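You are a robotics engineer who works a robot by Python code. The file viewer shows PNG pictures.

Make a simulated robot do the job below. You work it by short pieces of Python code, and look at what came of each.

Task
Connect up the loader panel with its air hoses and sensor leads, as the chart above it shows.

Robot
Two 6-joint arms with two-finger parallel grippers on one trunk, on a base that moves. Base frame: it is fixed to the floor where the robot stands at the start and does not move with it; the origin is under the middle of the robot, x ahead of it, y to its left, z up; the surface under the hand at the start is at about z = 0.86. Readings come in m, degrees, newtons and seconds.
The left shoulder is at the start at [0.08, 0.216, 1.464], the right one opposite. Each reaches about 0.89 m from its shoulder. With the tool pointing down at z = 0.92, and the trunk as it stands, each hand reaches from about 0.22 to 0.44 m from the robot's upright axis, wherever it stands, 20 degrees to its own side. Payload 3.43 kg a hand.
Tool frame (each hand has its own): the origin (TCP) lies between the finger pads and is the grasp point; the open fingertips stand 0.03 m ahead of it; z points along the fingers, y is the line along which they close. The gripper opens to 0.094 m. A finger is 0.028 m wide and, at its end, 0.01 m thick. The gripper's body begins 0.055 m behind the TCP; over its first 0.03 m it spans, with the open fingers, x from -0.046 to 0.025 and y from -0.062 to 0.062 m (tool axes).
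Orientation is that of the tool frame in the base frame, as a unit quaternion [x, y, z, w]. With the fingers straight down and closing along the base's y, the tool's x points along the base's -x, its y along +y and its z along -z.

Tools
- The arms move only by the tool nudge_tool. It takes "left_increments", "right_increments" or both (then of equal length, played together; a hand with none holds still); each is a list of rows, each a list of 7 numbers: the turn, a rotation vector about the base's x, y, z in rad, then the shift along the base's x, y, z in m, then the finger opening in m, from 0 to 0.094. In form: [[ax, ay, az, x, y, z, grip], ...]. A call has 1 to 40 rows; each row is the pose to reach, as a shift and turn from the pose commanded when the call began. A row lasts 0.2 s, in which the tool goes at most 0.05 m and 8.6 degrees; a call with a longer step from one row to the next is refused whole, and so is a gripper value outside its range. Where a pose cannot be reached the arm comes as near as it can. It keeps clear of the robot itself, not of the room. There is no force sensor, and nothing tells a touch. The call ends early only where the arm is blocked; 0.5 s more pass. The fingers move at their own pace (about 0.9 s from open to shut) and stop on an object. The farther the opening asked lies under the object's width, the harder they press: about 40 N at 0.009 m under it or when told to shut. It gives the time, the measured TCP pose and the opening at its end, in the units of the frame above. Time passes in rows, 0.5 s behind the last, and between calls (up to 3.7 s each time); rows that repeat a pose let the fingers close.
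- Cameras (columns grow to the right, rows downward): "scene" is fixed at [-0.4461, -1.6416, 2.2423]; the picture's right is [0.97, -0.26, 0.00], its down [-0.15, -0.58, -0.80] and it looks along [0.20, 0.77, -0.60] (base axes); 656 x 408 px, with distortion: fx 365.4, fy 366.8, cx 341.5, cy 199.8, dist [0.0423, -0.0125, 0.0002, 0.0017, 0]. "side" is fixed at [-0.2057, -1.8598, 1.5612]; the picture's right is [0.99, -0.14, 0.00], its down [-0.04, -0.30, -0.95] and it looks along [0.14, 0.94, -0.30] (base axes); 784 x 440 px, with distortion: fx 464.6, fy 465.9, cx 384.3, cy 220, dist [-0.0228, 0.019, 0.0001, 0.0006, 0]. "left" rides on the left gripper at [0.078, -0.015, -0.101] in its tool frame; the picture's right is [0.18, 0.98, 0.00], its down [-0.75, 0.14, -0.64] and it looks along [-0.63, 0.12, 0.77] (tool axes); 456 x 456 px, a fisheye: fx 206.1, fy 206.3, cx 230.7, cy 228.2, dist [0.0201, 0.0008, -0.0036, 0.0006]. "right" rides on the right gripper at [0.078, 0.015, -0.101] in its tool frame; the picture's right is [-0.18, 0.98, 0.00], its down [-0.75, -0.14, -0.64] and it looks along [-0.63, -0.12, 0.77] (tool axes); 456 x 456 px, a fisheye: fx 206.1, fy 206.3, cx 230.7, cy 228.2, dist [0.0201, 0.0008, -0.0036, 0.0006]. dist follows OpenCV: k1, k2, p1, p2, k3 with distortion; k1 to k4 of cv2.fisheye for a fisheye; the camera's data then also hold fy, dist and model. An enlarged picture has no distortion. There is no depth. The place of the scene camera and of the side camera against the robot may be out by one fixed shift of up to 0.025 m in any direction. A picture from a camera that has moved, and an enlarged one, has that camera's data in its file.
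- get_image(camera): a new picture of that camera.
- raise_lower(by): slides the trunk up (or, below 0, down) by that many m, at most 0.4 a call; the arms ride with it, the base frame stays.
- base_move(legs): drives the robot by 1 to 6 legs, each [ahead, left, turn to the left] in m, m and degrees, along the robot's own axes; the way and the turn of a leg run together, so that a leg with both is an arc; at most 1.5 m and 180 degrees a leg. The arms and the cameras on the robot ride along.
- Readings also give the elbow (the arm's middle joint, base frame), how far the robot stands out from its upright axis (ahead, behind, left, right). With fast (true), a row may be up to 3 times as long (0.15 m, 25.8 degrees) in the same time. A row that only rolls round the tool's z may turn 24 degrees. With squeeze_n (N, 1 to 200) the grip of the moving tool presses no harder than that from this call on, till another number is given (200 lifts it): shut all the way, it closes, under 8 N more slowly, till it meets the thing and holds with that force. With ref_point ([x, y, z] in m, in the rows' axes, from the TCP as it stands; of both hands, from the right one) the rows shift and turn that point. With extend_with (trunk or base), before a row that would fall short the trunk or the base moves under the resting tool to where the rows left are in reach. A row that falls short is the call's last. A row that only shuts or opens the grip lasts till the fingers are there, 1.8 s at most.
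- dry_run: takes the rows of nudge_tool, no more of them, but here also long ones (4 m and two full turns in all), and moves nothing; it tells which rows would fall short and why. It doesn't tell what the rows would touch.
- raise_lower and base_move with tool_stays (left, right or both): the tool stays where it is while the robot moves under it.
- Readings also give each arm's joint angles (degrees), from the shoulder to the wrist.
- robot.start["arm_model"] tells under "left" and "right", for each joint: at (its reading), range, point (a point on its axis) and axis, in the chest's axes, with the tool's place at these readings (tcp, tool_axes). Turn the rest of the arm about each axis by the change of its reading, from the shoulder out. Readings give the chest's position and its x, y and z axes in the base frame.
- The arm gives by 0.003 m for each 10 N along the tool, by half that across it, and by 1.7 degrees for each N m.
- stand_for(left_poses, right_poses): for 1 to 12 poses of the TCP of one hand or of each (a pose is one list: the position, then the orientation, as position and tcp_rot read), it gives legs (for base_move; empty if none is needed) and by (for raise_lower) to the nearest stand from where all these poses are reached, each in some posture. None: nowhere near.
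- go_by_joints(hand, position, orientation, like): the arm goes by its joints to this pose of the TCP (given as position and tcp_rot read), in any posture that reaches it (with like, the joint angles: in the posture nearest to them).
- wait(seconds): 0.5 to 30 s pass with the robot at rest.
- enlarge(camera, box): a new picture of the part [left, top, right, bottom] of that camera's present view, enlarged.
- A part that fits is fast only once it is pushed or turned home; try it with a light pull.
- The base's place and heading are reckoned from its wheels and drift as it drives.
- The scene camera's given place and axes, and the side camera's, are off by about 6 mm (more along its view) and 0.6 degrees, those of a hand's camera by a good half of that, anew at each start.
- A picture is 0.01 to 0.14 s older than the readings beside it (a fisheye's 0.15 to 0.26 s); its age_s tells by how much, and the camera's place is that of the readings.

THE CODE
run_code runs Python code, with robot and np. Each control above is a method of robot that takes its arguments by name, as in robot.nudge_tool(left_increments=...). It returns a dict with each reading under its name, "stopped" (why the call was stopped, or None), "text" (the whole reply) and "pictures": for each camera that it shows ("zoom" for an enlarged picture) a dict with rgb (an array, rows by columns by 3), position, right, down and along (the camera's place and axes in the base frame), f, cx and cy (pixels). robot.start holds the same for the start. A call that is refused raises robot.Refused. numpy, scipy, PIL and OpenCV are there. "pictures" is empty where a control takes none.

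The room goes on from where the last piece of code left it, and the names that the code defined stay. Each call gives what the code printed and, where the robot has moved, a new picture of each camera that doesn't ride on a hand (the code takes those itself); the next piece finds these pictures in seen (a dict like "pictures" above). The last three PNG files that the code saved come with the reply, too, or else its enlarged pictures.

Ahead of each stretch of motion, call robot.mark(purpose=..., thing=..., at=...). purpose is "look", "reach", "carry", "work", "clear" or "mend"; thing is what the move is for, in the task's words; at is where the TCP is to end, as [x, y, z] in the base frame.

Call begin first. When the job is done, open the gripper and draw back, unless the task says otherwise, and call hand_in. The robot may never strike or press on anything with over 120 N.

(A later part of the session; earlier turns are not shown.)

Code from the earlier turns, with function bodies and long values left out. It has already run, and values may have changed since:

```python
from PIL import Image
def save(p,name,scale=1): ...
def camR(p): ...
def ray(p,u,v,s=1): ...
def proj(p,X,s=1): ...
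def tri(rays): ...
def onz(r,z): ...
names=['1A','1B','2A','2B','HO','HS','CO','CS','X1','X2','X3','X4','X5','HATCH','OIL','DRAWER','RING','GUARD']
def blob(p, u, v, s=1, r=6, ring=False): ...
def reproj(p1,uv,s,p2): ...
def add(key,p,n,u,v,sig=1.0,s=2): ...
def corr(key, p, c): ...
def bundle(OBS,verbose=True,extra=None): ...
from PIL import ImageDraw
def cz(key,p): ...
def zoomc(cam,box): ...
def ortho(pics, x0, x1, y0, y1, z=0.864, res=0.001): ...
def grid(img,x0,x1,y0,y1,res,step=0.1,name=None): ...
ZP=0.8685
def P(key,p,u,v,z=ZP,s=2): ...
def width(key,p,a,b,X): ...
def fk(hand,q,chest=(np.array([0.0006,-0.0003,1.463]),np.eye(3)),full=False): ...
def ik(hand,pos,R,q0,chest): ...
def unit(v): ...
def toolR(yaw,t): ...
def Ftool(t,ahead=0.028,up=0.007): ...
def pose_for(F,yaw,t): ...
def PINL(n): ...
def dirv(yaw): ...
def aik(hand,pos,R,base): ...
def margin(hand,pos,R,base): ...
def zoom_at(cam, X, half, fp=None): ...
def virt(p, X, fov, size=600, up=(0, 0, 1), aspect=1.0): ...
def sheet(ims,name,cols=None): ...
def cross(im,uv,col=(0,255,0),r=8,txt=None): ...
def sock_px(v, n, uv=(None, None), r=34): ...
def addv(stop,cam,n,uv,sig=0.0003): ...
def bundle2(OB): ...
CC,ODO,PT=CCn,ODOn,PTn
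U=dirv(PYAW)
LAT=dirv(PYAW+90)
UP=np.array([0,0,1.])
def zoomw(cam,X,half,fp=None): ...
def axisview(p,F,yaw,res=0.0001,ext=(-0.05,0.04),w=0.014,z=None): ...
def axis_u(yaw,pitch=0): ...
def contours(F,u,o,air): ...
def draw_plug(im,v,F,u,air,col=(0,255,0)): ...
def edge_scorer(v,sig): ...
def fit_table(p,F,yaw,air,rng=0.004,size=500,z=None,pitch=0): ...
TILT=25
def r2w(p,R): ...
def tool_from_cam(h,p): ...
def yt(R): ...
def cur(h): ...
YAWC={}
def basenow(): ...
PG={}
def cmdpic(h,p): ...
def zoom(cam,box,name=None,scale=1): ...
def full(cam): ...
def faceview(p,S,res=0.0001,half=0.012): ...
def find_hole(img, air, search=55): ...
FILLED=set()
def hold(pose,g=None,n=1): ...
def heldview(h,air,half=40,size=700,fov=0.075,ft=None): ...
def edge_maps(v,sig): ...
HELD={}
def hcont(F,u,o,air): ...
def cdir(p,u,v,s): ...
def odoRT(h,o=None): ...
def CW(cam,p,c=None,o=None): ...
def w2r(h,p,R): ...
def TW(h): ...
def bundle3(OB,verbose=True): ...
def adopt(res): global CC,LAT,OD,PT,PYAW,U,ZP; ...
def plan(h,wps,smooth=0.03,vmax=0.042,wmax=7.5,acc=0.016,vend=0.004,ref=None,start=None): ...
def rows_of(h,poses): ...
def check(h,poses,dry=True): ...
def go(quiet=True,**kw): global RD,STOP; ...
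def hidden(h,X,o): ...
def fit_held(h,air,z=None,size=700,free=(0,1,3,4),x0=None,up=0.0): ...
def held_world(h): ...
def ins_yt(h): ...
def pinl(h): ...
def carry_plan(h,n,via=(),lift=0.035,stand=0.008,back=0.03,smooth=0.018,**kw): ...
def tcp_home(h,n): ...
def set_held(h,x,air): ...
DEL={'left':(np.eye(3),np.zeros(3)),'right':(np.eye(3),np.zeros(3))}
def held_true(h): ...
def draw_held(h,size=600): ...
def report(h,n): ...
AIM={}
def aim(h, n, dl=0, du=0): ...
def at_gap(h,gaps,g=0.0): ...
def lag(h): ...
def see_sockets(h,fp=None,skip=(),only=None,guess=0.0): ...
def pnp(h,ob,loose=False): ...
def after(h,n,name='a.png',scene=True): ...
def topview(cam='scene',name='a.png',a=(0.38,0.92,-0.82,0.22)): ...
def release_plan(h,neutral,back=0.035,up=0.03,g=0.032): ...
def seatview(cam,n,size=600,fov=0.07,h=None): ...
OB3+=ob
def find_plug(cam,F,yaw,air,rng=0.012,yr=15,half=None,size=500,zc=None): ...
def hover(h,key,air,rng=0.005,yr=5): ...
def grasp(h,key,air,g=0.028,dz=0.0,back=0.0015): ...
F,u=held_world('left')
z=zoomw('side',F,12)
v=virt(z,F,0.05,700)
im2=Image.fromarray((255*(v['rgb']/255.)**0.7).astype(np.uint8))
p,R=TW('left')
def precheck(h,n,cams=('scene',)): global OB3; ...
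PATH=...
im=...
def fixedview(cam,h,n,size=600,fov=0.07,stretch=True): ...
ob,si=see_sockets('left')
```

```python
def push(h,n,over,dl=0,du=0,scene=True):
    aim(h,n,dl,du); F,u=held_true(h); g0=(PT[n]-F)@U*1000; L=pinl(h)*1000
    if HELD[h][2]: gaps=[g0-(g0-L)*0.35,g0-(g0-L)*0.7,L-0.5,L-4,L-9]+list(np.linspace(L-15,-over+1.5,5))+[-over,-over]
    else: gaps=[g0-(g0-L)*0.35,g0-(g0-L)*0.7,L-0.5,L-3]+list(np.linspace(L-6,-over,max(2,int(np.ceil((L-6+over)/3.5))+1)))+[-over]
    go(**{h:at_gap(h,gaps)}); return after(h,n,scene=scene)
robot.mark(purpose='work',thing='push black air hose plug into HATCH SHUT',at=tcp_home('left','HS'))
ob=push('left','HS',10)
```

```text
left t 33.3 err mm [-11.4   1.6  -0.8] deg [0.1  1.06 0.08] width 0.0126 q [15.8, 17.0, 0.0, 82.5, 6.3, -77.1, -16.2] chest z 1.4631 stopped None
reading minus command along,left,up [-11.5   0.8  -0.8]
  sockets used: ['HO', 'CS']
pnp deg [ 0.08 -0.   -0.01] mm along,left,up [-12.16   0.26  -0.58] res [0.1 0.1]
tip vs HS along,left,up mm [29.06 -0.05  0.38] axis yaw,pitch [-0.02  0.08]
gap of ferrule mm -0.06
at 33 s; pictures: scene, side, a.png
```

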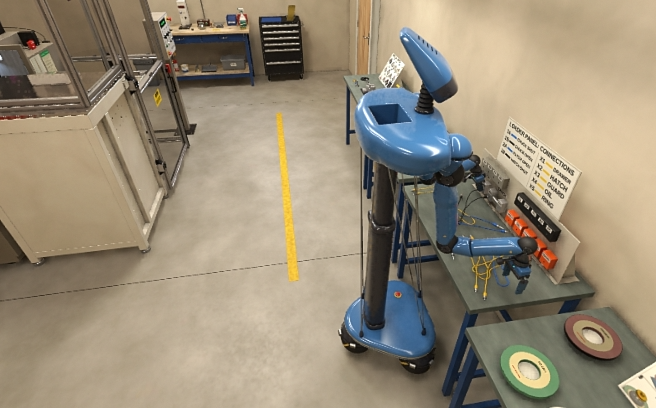

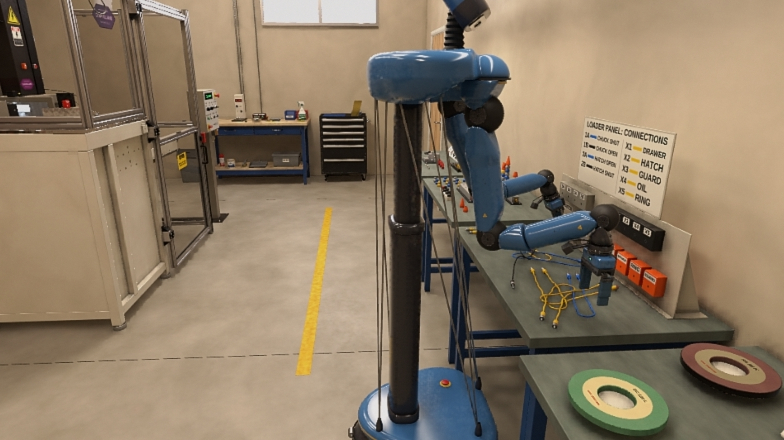

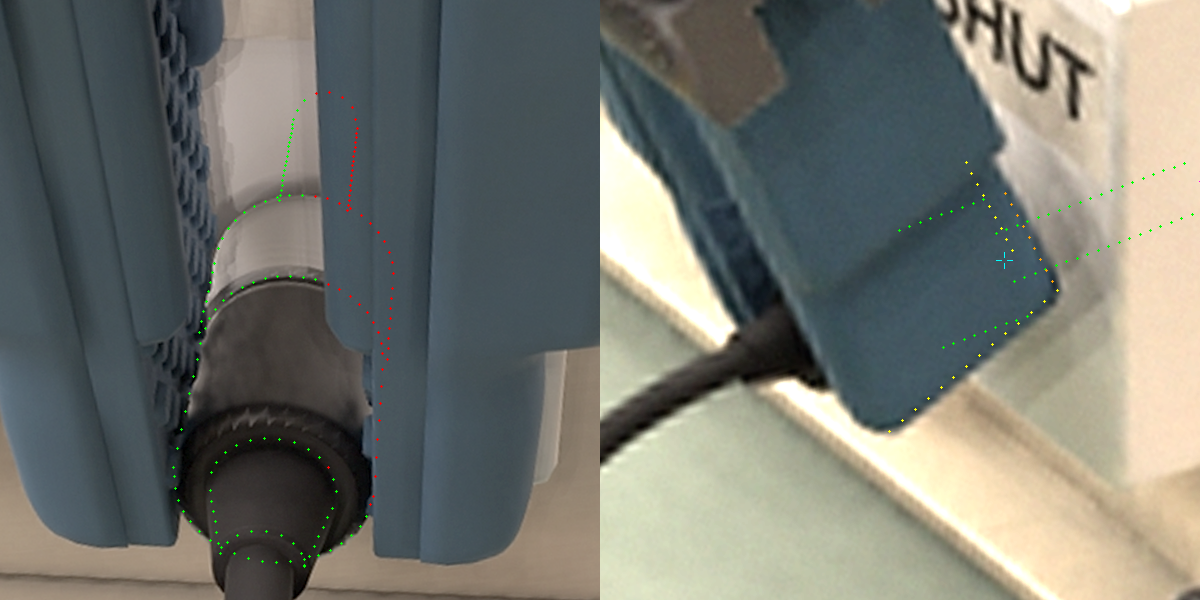

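```python
NEU={'left':2.18}
robot.mark(purpose='work',thing='light pull on the plug in HATCH SHUT',at=(AIM['left'][0]).tolist())
go(left=at_gap('left',[-5,1,NEU['left']+2.5])); ob=after('left','HS')
im=topview('scene','b.png'); save(dict(rgb=np.rot90(full('left')['rgb'],2)),'c.png',2)
```

```text
left t 34.2 err mm [ 2.9  0.5 -0.9] deg [ 0.23  0.11 -0.12] width 0.0127 q [16.1, 15.5, 0.0, 84.7, 6.6, -76.5, -16.5] chest z 1.4633 stopped None
reading minus command along,left,up [ 2.9  0.7 -0.9]
  sockets used: ['HO', 'CS']
pnp deg [ 0.23 -0.01 -0.1 ] mm along,left,up [ 2.5   0.22 -0.58] res [0.2 0.2]
tip vs HS along,left,up mm [29.04 -0.1   0.37] axis yaw,pitch [-0.11  0.09]
gap of ferrule mm -0.04
at 34 s; pictures: scene, side, a.png, b.png, c.png
```

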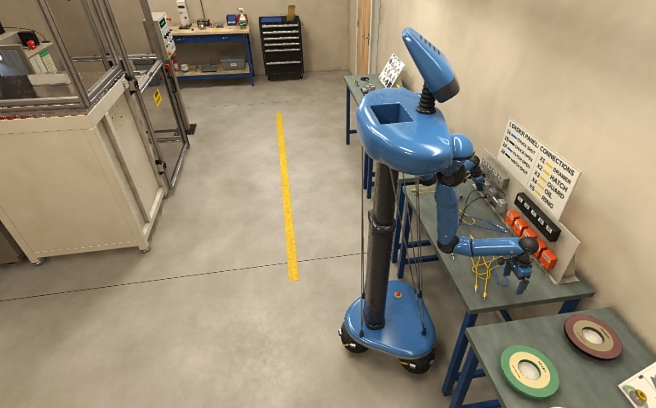

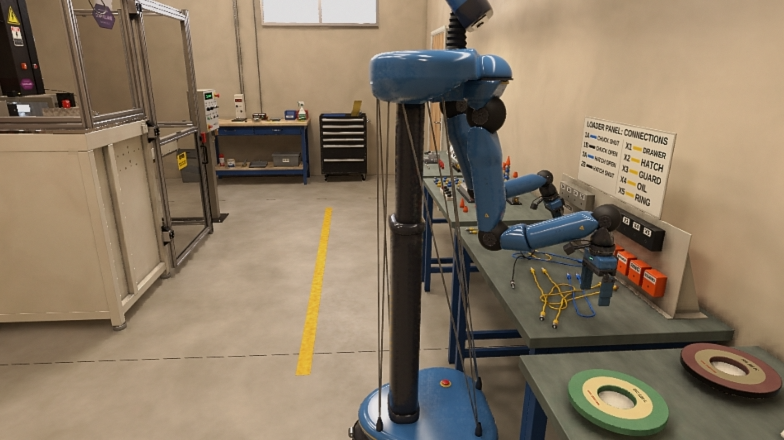

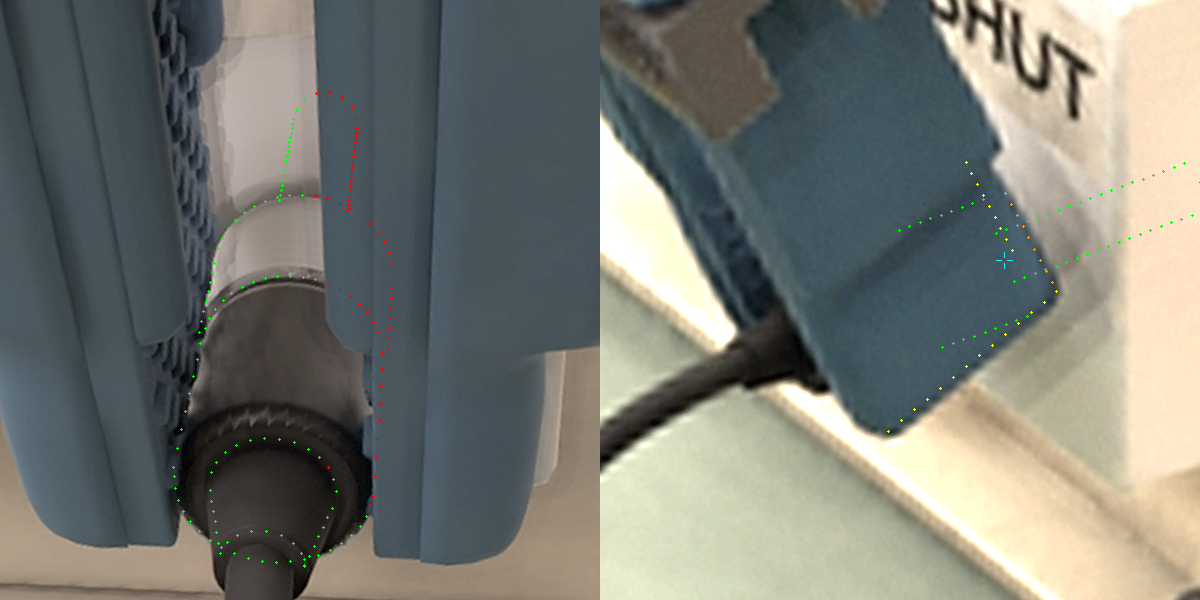

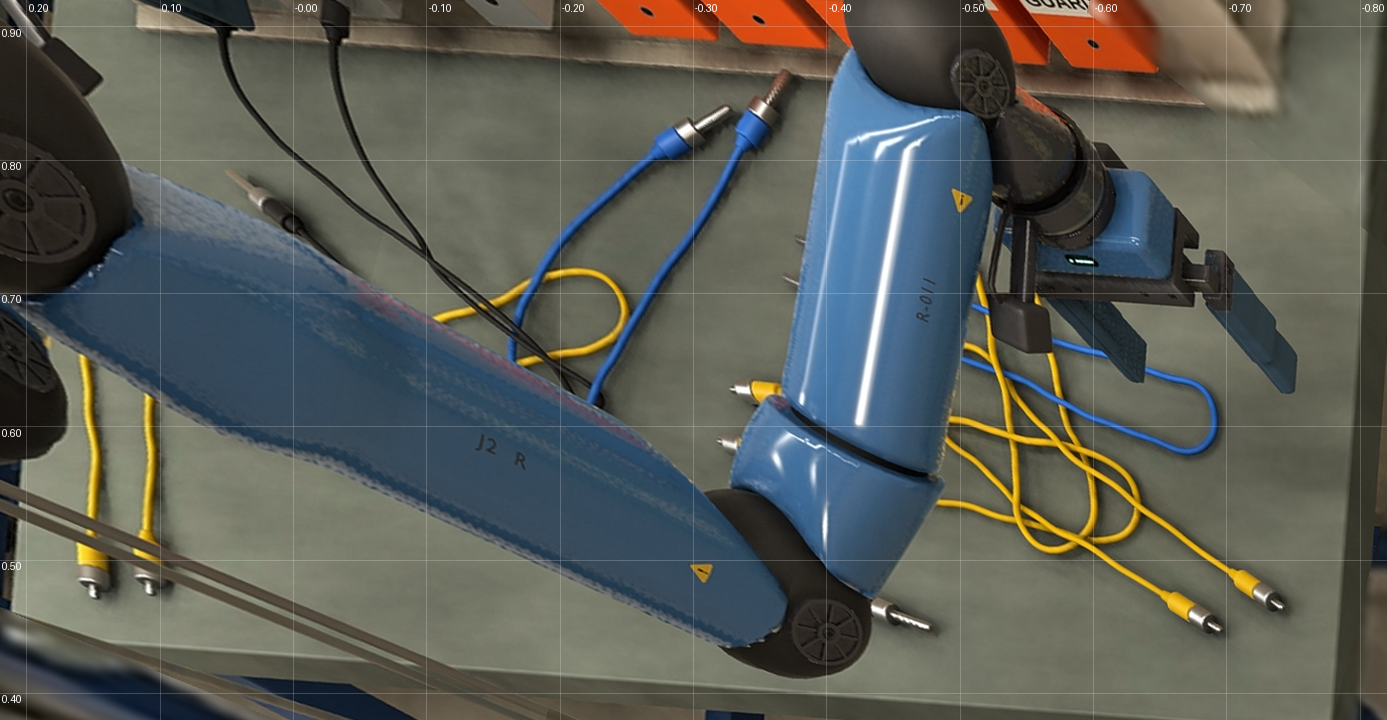

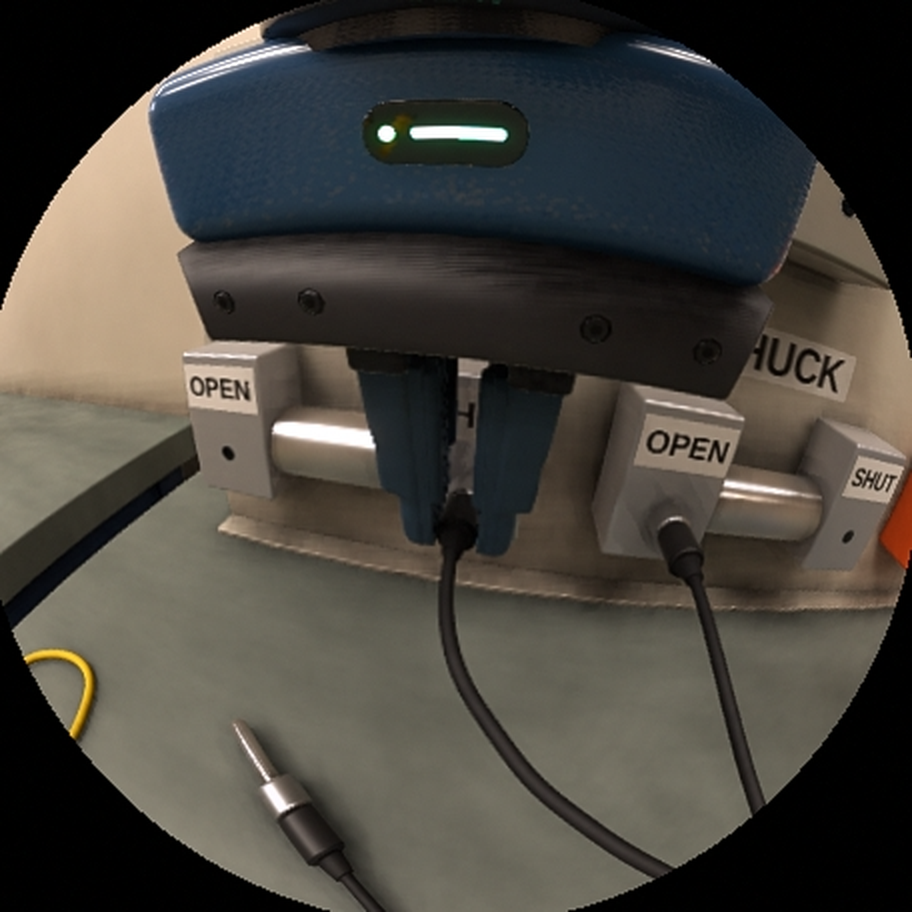

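```python
def boxpts(lo,hi,n=5):
    g=np.stack(np.meshgrid(*[np.linspace(a,b,n) for a,b in zip(lo,hi)]),-1).reshape(-1,3); return g
def gripper_pts(h,w):
    th=np.linspace(0,2*np.pi,20,endpoint=False); P=[boxpts((-0.026,-0.052,-0.105),(0.026,0.052,-0.055),7),boxpts((-0.046,-0.04,-0.105),(-0.02,0.04,-0.055),7)]
    for sg in(1,-1): P+=[boxpts((-0.014,sg*w/2,0.008),(0.014,sg*(w/2+0.01),0.03),3),boxpts((-0.015,sg*w/2,-0.055),(0.015,sg*(w/2+0.017),0.008),5)]
    for z,r in((-0.11,0.04),(-0.135,0.04),(-0.16,0.034),(-0.185,0.04),(-0.205,0.046),(-0.23,0.04)): P.append(np.c_[r*np.cos(th),r*np.sin(th),np.full(20,z)])
    c=np.array([0.088,-0.017 if h=='left' else 0.017,-0.112]); P.append(boxpts(c-0.02,c+0.02,3)); return np.vstack(P)
def clearance(h,p,R,w,skip=()):
    X=p+gripper_pts(h,w)@R.T; o=PT['HO']; a=(X-o)@U; l=(X-o)@LAT; z=X[:,2]; out={}
    def box(l0,l1,z0,z1,a0=0): return np.sqrt(np.maximum(a0-a,0)**2+np.maximum(np.maximum(l0-l,l-l1),0)**2+np.maximum(np.maximum(z0-z,z-z1),0)**2).min()
    L=lambda n:(PT[n]-o)@LAT; zl,zu=PT['HO'][2],PT['1A'][2]
    out['low']=min([box(L(n)-0.022,L(n)+0.022,zl-0.024,zl+0.052) for n in names[4:8]]+[box(L(n)-0.033,L(n)+0.033,zl-0.026,zl+0.052) for n in names[13:]])
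    out['up']=min(box(L('2B')-0.05,L('1A')+0.05,zu-0.026,zu+0.055),box(L('X5')-0.05,L('X1')+0.05,zu-0.026,zu+0.055)); out['plate']=box(-0.8,0.06,0.86,1.5,0.048)
    for n in FILLED:
        if n not in skip: s=np.clip((X-PT[n])@U,-0.04,0); out[n]=np.linalg.norm(X-PT[n]-s[:,None]*U,axis=1).min()-0.0073
    return out
def path_clear(h,P,skip=()):
    best={}
    for i,x in enumerate(P):
        for k,v in clearance(h,x[0],x[1],max(x[2],0.014),skip).items():
            if k not in best or v<best[k][0]: best[k]=(v,i)
    print('clear mm:',{k:(round(v*1000,1),i) for k,(v,i) in best.items() if v<0.03})
FILLED.add('HS')
F,y,im1=find_plug('left',(0.768,0.028),47,True); PG['Ka1']=(F,y)
Fb1,yb1,im2=find_plug('scene',(0.822,-0.305),-55,True); Fb2,yb2,im3=find_plug('scene',(0.838,-0.36),-27,True); sheet([im1,im2,im3],'a.png')
for t in(25,35,42):
    for G,yy in((Fb1,yb1),(Fb2,yb2)):
        R=toolR(yy,t); print(t,round(yy),{k:round(v*1000,1) for k,v in clearance('left',G-R@Ftool(t),R,0.028).items()})
PR=release_plan('left',NEU['left'],back=0.04,up=0.025)
PATH=plan('left',[(np.array([0.79,0.0,0.955]),20,TILT,0.03),(F+[0,0,0.04],y,TILT,0.03)],start=PR[-1],smooth=0.02)
path_clear('left',PR+PATH+[(*pose_for(F,y,25),0.028)],skip=()); check('left',PR+PATH,dry=False)
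```

```text
left plug [0.7681 0.0211 0.8666] 49.1
scene plug [ 0.8193 -0.3073  0.8666] -65.7
scene plug [ 0.8401 -0.3573  0.8666] -31.9
25 -66 {'low': np.float64(7.9), 'up': np.float64(40.3), 'plate': np.float64(45.8), 'HS': np.float64(139.1), 'CO': np.float64(79.2)}
25 -32 {'low': np.float64(0.0), 'up': np.float64(34.6), 'plate': np.float64(43.8), 'HS': np.float64(238.2), 'CO': np.float64(160.0)}
35 -66 {'low': np.float64(8.1), 'up': np.float64(51.2), 'plate': np.float64(53.6), 'HS': np.float64(127.3), 'CO': np.float64(75.6)}
35 -32 {'low': np.float64(11.5), 'up': np.float64(51.6), 'plate': np.float64(47.2), 'HS': np.float64(229.7), 'CO': np.float64(152.9)}
42 -66 {'low': np.float64(10.9), 'up': np.float64(52.4), 'plate': np.float64(58.9), 'HS': np.float64(124.5), 'CO': np.float64(61.8)}
42 -32 {'low': np.float64(13.3), 'up': np.float64(67.5), 'plate': np.float64(49.1), 'HS': np.float64(225.2), 'CO': np.float64(149.2)}
clear mm: {'low': (np.float64(2.8), 1), 'up': (np.float64(13.3), 0), 'HS': (np.float64(-0.5), 0)}
left 17 rows; least joint margin 31.6 at row 5 [ 17.  10.   0.  97.   7. -83. -17.]
at 34 s; pictures: a.png
```

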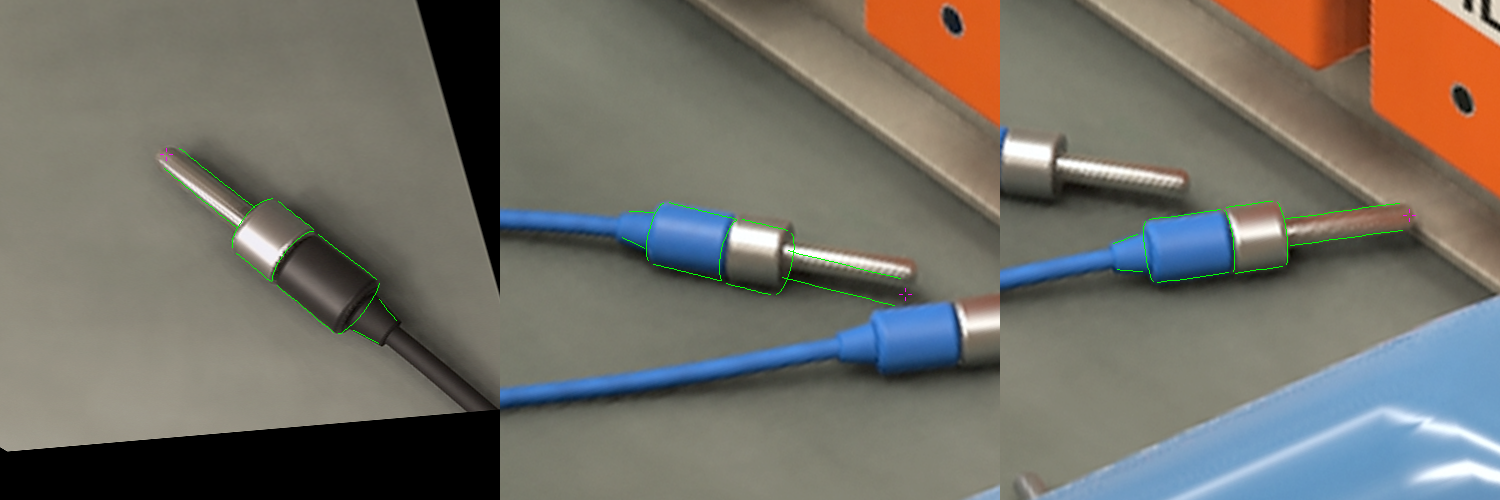

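```python
def release_go(h,what,PR):
    robot.mark(purpose='clear',thing=what,at=PR[-1][0].tolist()); go(**{h:PR})
def seatcheck(h,n,cams=('scene',),name='b.png'):
    global OB3
    ob,si=see_sockets(h); OB3+=ob; pnp(h,ob); sheet([seatview(c,n,500) for c in (h,)+tuple(cams)],name)
release_go('left','black air hose plug in HATCH SHUT',PR); seatcheck('left','HS')
F,y=PG['Ka1']
robot.mark(purpose='reach',thing='free plug of the first black air hose',at=pose_for(F,y,TILT)[0].tolist())
PATH=plan('left',[(np.array([0.79,0.02,0.955]),25,TILT,0.03),(F+[0,0,0.04],y,TILT,0.03)],smooth=0.02)
go(left=PATH); hover('left','Ka1',True)
```

```text
left t 36.2 err mm [-1.9  0.9 -0.1] deg [ 0.29 -0.14  0.12] width 0.0314 q [17.7, 9.8, 0.0, 96.9, 7.1, -83.2, -17.3] chest z 1.463 stopped None
  sockets used: ['HO', 'CS']
pnp deg [ 0.22  0.04 -0.05] mm along,left,up [-0.28  0.41 -0.78] res [0.1 0.3]
left t 38.7 err mm [-1.6  0.4 -0.3] deg [-0.05 -0.07  0.05] width 0.0298 q [11.4, 4.0, 0.0, 95.4, -16.5, -80.5, 41.8] chest z 1.463 stopped None
left plug [0.7695 0.0206 0.8666] 50.2
moved by [ 1.4 -0.5  0. ] 1.1
at 39 s; pictures: scene, side, b.png, a.png
```

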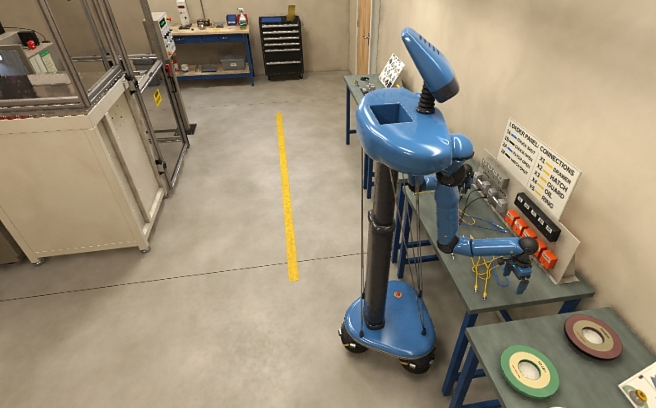

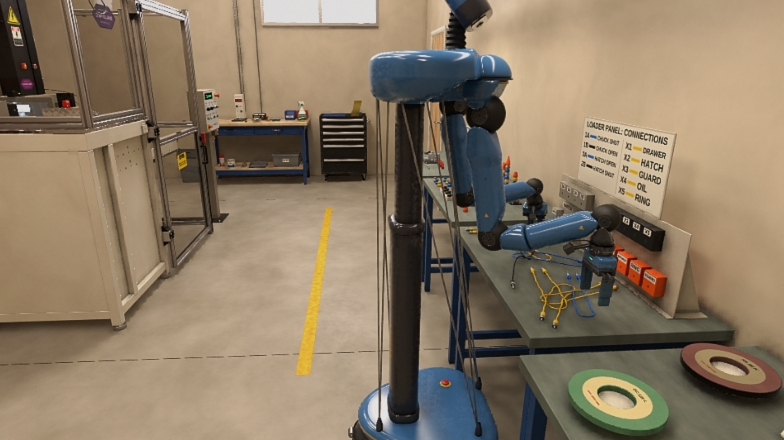

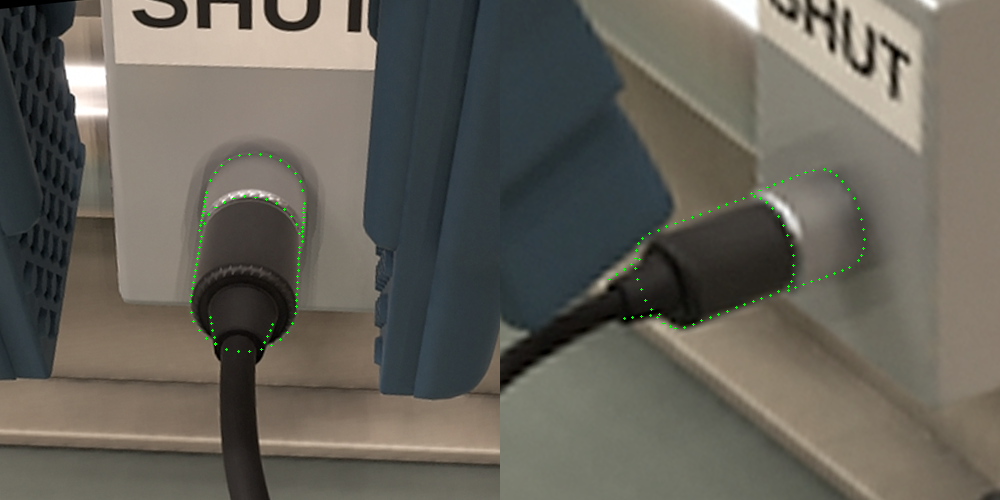

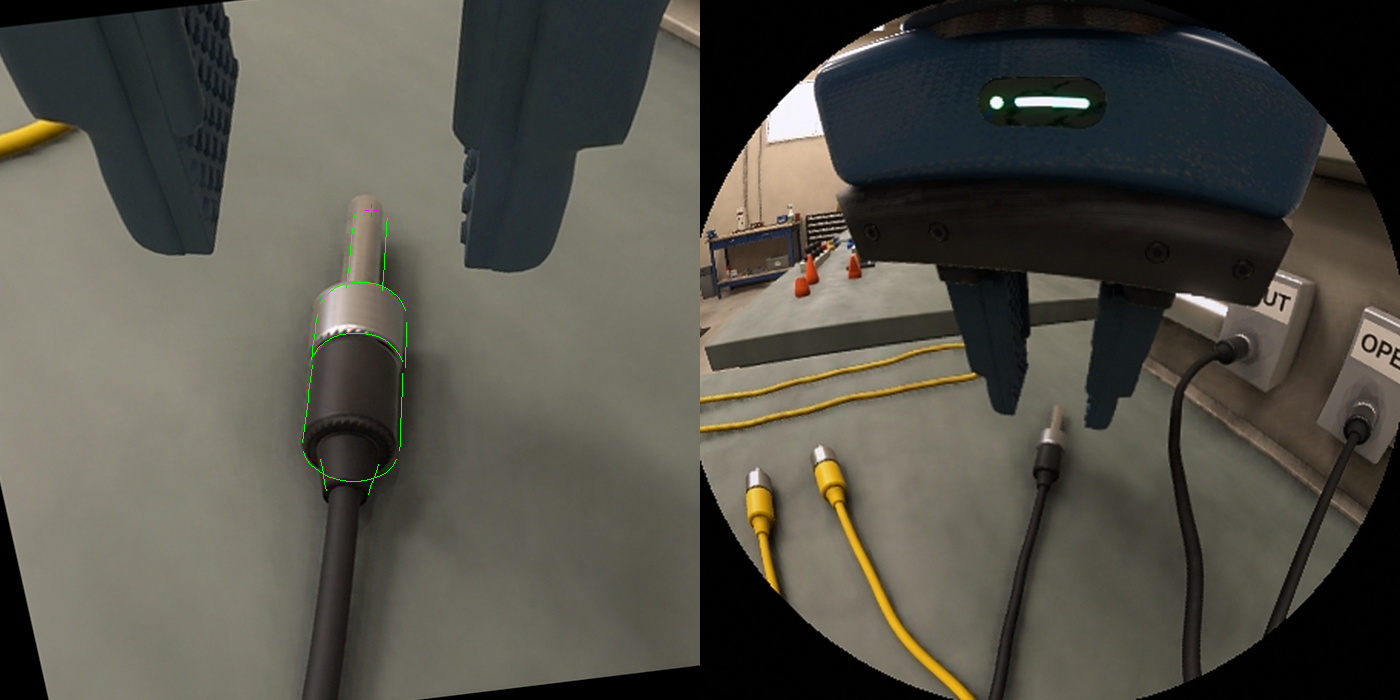

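```python
PG['Ka1']=(PG['Ka1'][0]+0.0004*dirv(140),51.0)
grasp('left','Ka1',True,g=0.03,back=0.002)
im=fit_held('left',True,up=0.0); im.save('a.png')
```

```text
left t 40.7 err mm [ 0.3 -0.1 -0.7] deg [ 0.17 -0.03  0.06] width 0.0121 q [10.6, 4.5, 0.0, 87.4, -18.0, -74.3, 46.8] chest z 1.463 stopped None
reading minus command along,left,up [ 0.3 -0.1 -0.7]
held left along,left,up mm, yaw,pitch deg [ 4.28  0.11  0.   -1.98  0.69] score 1.866
at 41 s; pictures: scene, side, a.png
```

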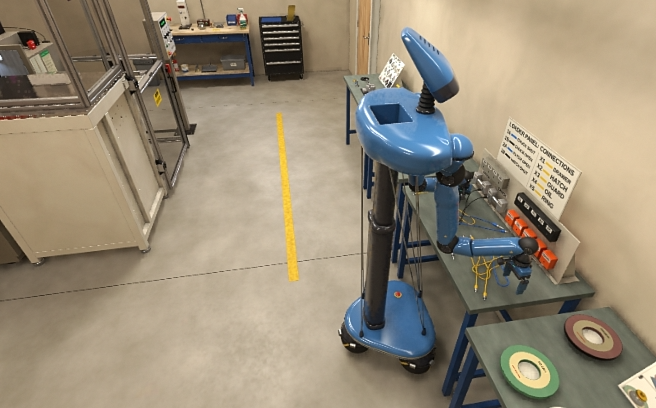

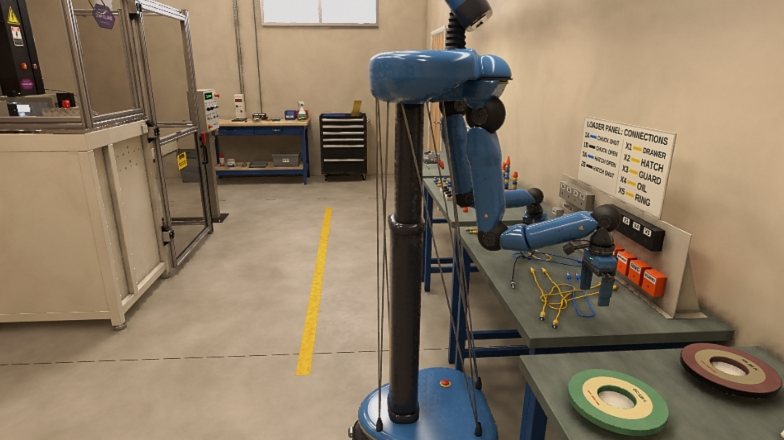

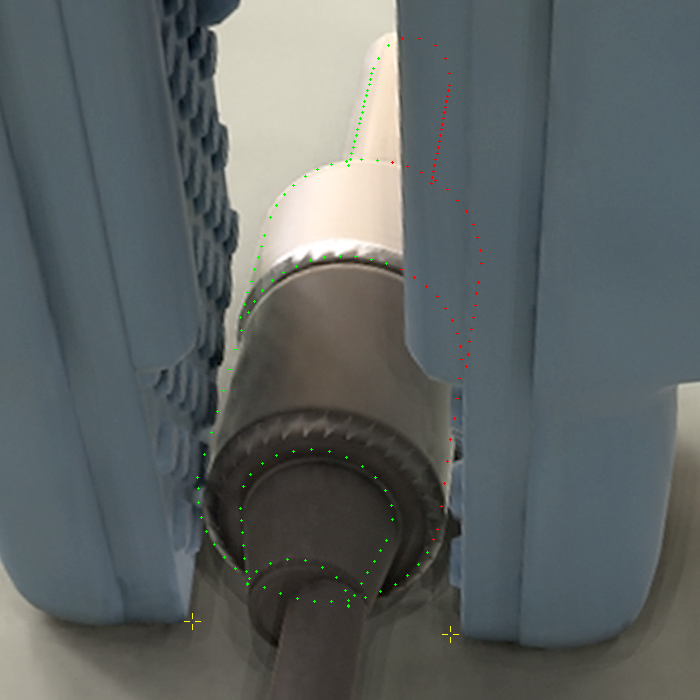

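```python
im=fit_held('left',True,up=0.0); im.save('a.png'); r=robot.get_image(camera='left'); print(r['text'], r['pictures']['left']['age_s'])
```

```text
held left along,left,up mm, yaw,pitch deg [ 4.27  0.11  0.   -1.96  0.75] score 1.867
taken 0.199
at 41 s; pictures: a.png
```

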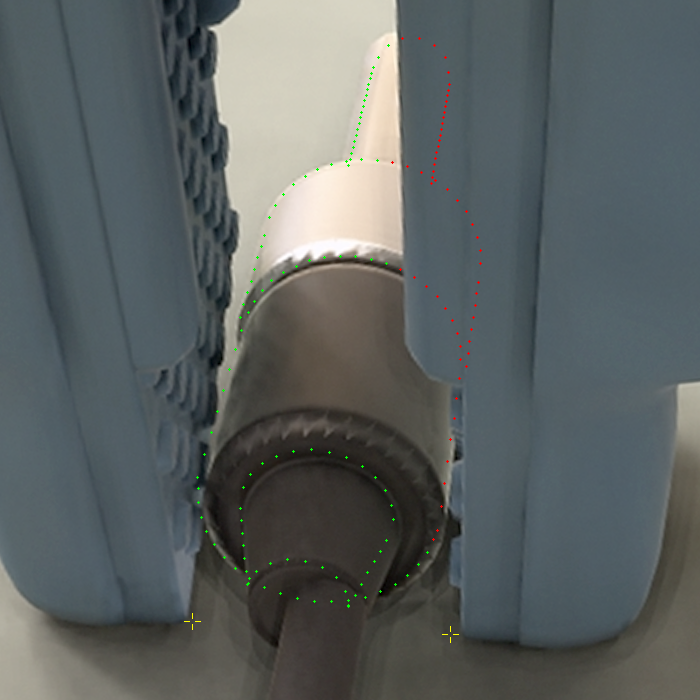

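```python
RD=robot.wait(seconds=0.5); print(RD['left_width'])
im=fit_held('left',True,up=0.0); im.save('a.png')
```

```text
0.0121
held left along,left,up mm, yaw,pitch deg [ 4.75 -0.08  0.    0.55  0.49] score 2.032
at 41 s; pictures: scene, side, a.png
```

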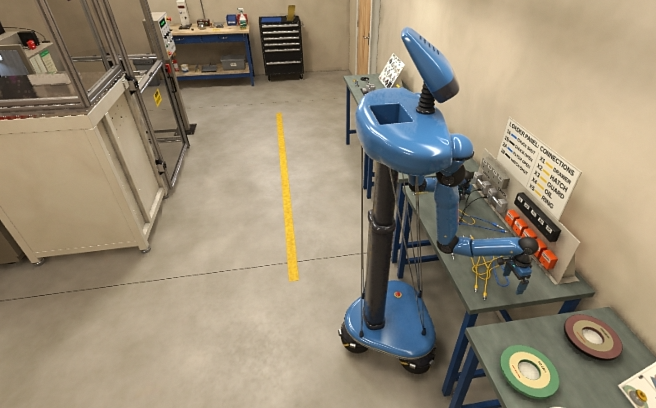

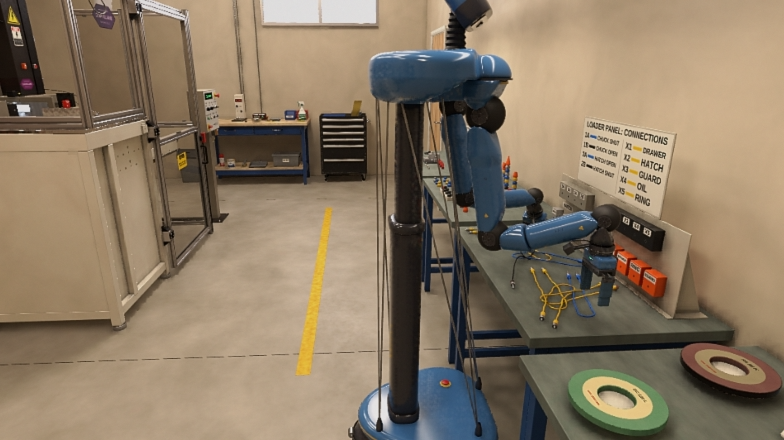

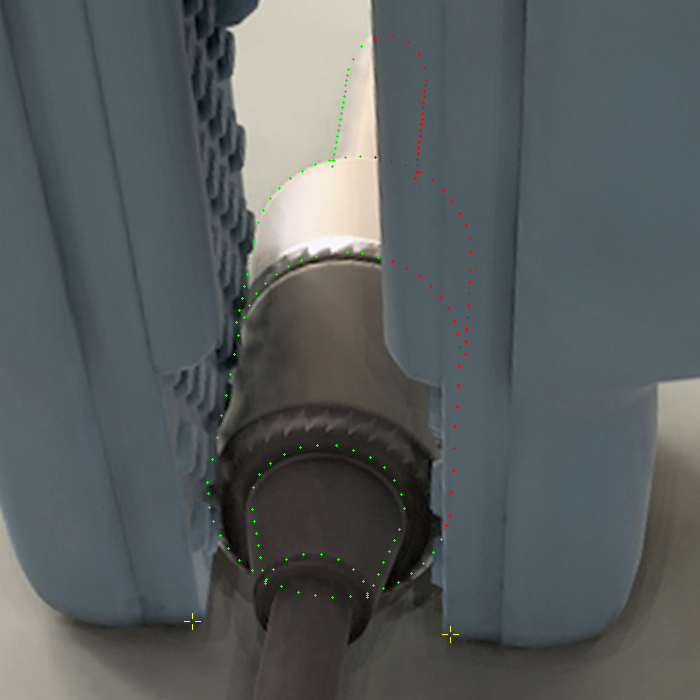

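```python
set_held('left',[4.2,-0.05,0.3,0.3,0.4],True)
def settle(P,n=2): return P+hold(P[-1],None,n)
robot.mark(purpose='carry',thing='black air hose plug to 1B',at=tcp_home('left','1B'))
PATH=settle(carry_plan('left','1B',via=[((0.775,-0.005,1.02),12)],lift=0.05,back=0.022,smooth=0.02),1); path_clear('left',PATH)
if check('left',PATH): go(left=PATH); precheck('left','1B',('scene','side'))
```

```text
clear mm: {}
left 13 rows; least joint margin 13.0 at row 10 [  17.   14.    0.  112.    7. -102.  -14.]
every row is in reach
left t 44.2 err mm [-0.4  0.5  0.6] deg [0.08 0.22 0.06] width 0.0121 q [16.4, 15.1, 0.0, 110.2, 6.9, -101.7, -13.8] chest z 1.463 stopped None
reading minus command along,left,up [-0.4  0.4  0.6]
  sockets used: ['1A', '2A', '2B', 'HO', 'CS', 'HATCH']
pnp deg [-0.02  0.34 -0.08] mm along,left,up [ 0.07  0.33 -0.91] res [0.7 0.4 1.  0.3 1.1 0.3]
tip vs 1B along,left,up mm [-8.09  0.22 -1.27] axis yaw,pitch [-0.08 -0.34]
at 44 s; pictures: scene, side
```

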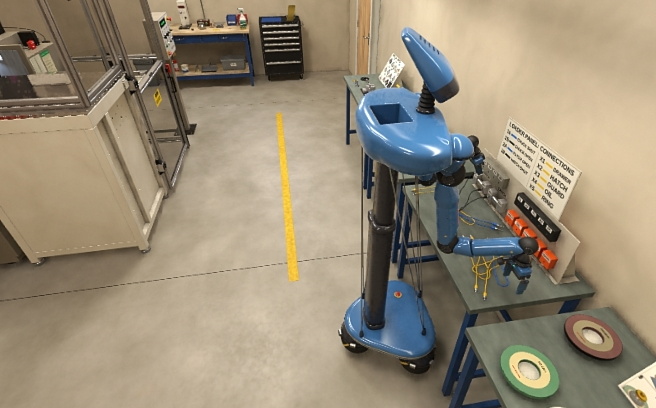

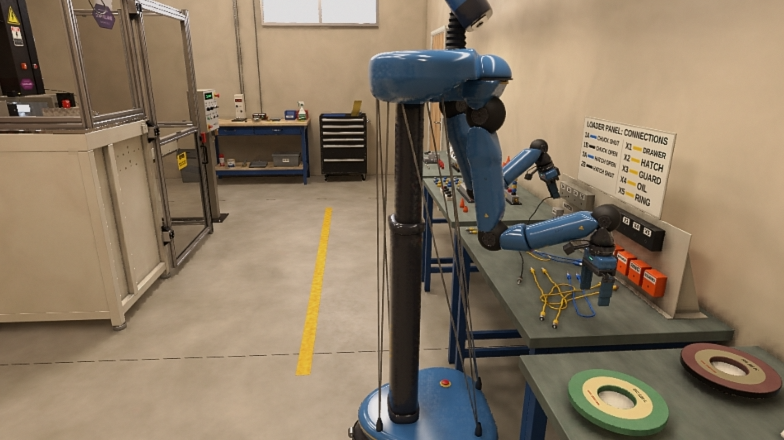

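```python
def precheck(h,n,cams=('scene',)):
    global OB3
    lag(h); ob,si=see_sockets(h); OB3+=ob; pnp(h,ob); report(h,n)
    ims=[draw_held(h,600)]+[fixedview(c,h,n,600) for c in cams]+[Image.fromarray(np.rot90(full(h)['rgb'],2)).resize((600,600),Image.LANCZOS)]
    sheet(ims,'a.png',2 if len(ims)==4 else None)
sheet([draw_held('left',600)]+[fixedview(c,'left','1B',600) for c in ('scene','side')]+[Image.fromarray(np.rot90(full('left')['rgb'],2)).resize((600,600),Image.LANCZOS)],'a.png',2)
```

```text
at 44 s; pictures: a.png
```

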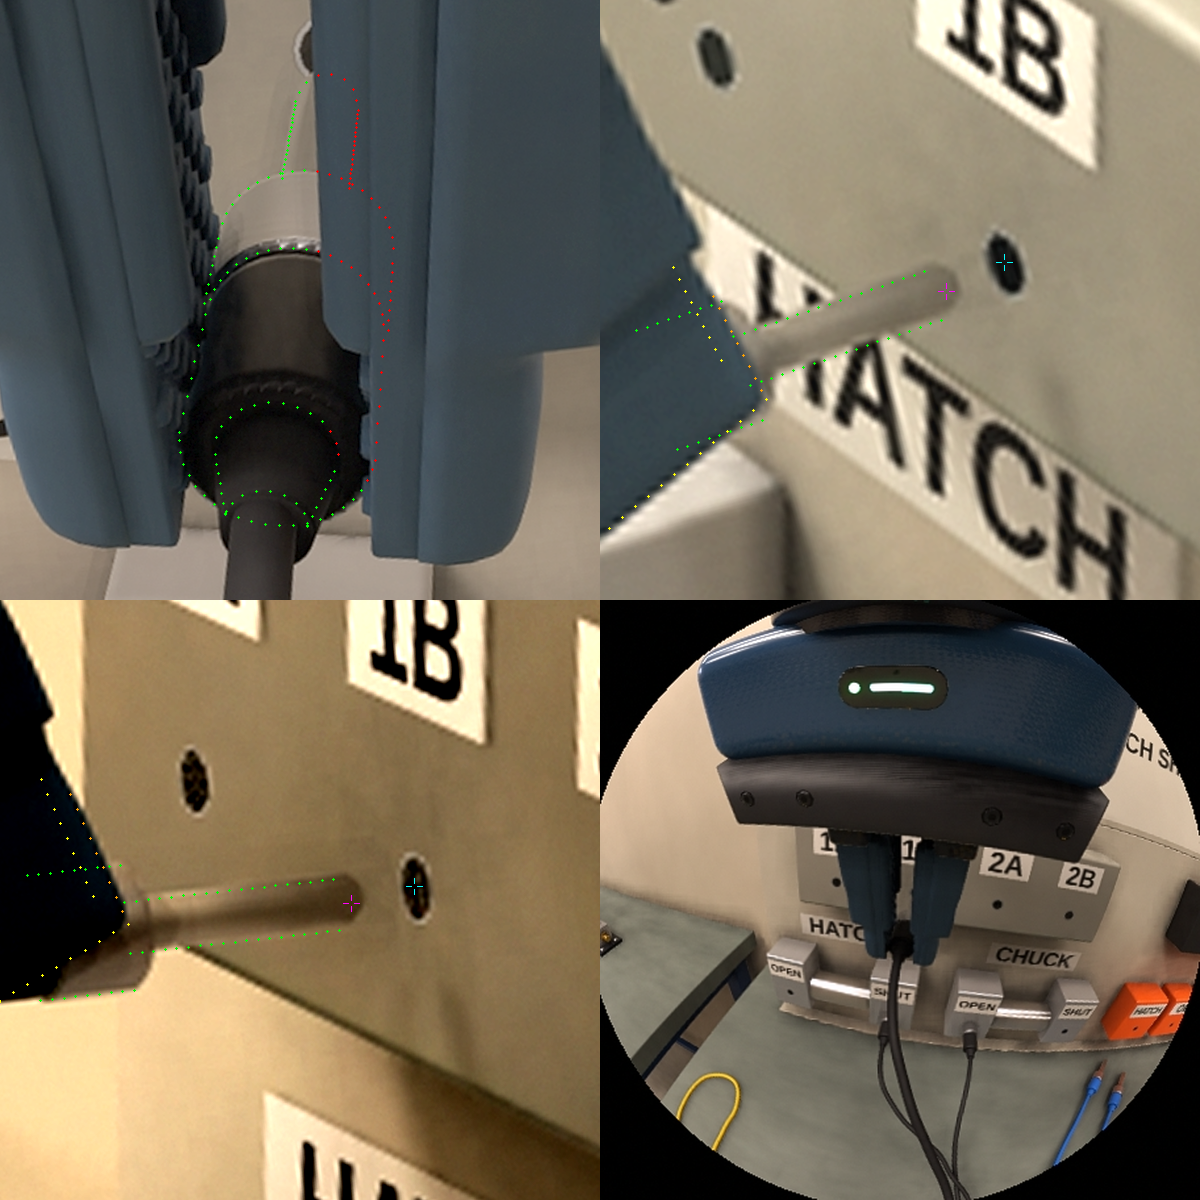

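```python
def pushpull(h,n,over,dl=0,du=0,scene=True,pull=2.5):
    aim(h,n,dl,du); F,u=held_true(h); g0=(PT[n]-F)@U*1000; L=pinl(h)*1000; NEU[h]=-(F-held_world(h)[0])@U*1000; e=NEU[h]-over
    if HELD[h][2]: gaps=[g0-(g0-L)*0.35,g0-(g0-L)*0.7,L-0.5,L-4,L-9]+list(np.linspace(L-15,e+1.5,5))+[e,e,e]
    else: gaps=[g0-(g0-L)*0.35,g0-(g0-L)*0.7,L-0.5,L-3]+list(np.linspace(L-6,e,max(2,int(np.ceil((L-6-e)/3.5))+1)))+[e,e]
    if pull: gaps+=[NEU[h]-over*0.5,NEU[h],NEU[h]+pull,NEU[h]+pull]
    go(**{h:at_gap(h,gaps)}); return after(h,n,scene=scene)
set_held('left',[4.0,-0.05,0.3,0.3,1.2],True); report('left','1B')
robot.mark(purpose='work',thing='push black air hose plug into 1B and try it with a light pull',at=tcp_home('left','1B'))
ob=pushpull('left','1B',11,scene=('scene','side'))
```

```text
tip vs 1B along,left,up mm [-8.29  0.23 -0.58] axis yaw,pitch [-0.08  0.46]
left t 47.6 err mm [ 2.3 -0.  -1.5] deg [0.15 0.12 0.12] width 0.0121 q [14.9, 20.3, 0.0, 102.8, 6.0, -99.8, -12.9] chest z 1.4638 stopped None
reading minus command along,left,up [ 2.3  0.1 -1.5]
  sockets used: ['1A', '2A', '2B', 'HO', 'CS', 'HATCH']
pnp deg [ 0.07  0.54 -0.16] mm along,left,up [ 2.71  0.26 -0.6 ] res [1.  0.3 1.1 0.6 1.2 0.4]
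tip vs 1B along,left,up mm [28.96 -0.07  0.31] axis yaw,pitch [-0.08 -0.21]
gap of ferrule mm 0.04
at 48 s; pictures: scene, side, a.png
```

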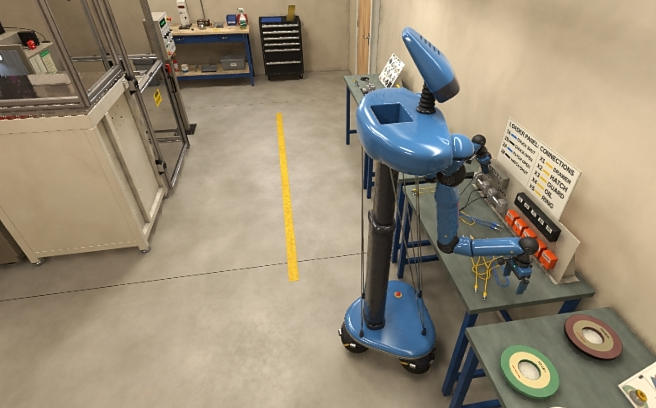

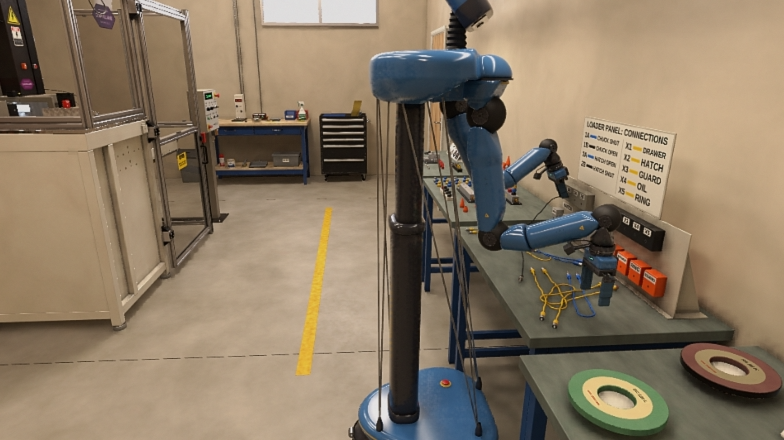

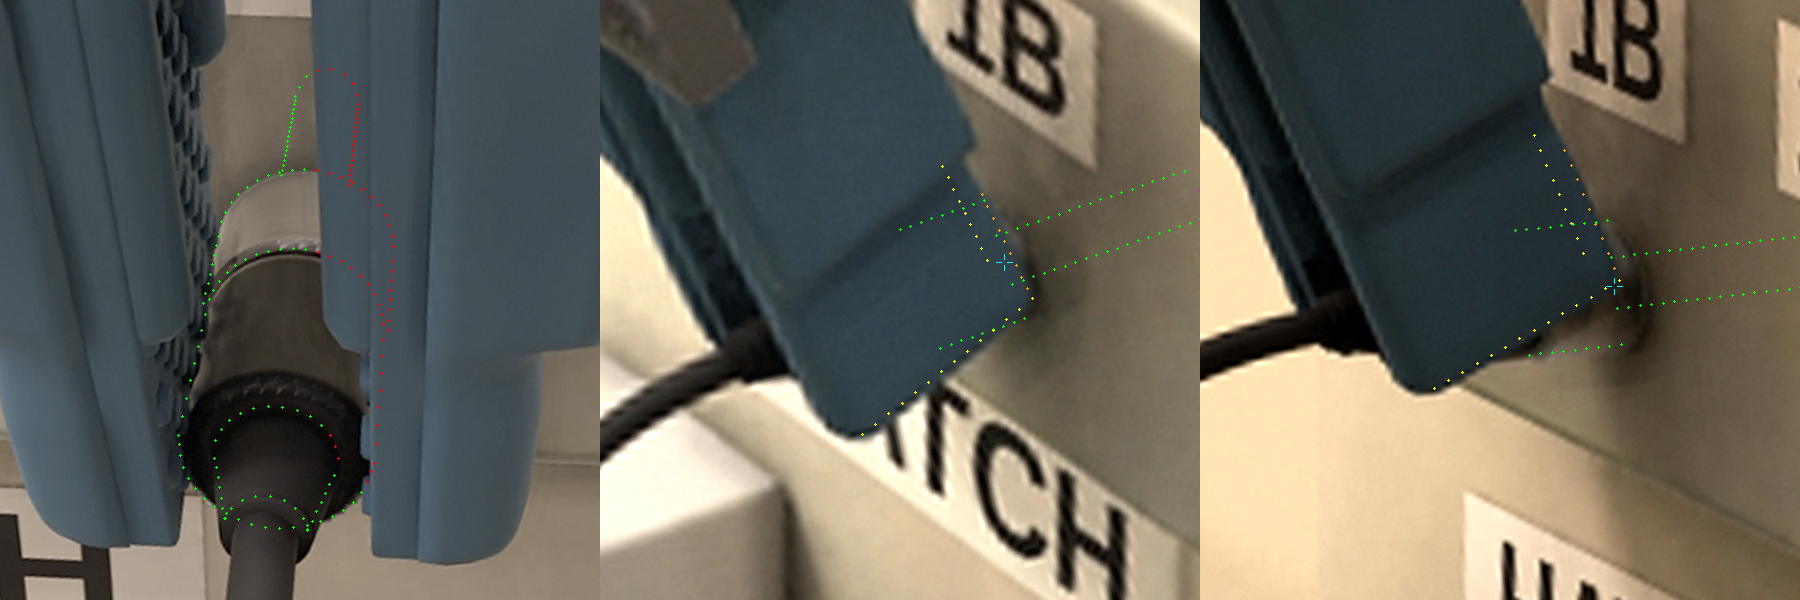

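```python
FILLED.add('1B')
im=topview('scene','a.png'); im=topview('side','b.png')
fp=full('left'); z=zoomw('left',np.array([0.8,-0.3,ZP]),45,fp); a=(0.55,0.92,-0.5,0.2); grid(ortho([CW('left',fp),z],*a,z=ZP,res=0.0006),*a,0.0006,name='c.png')
```

```text
at 48 s; pictures: a.png, b.png, c.png
```

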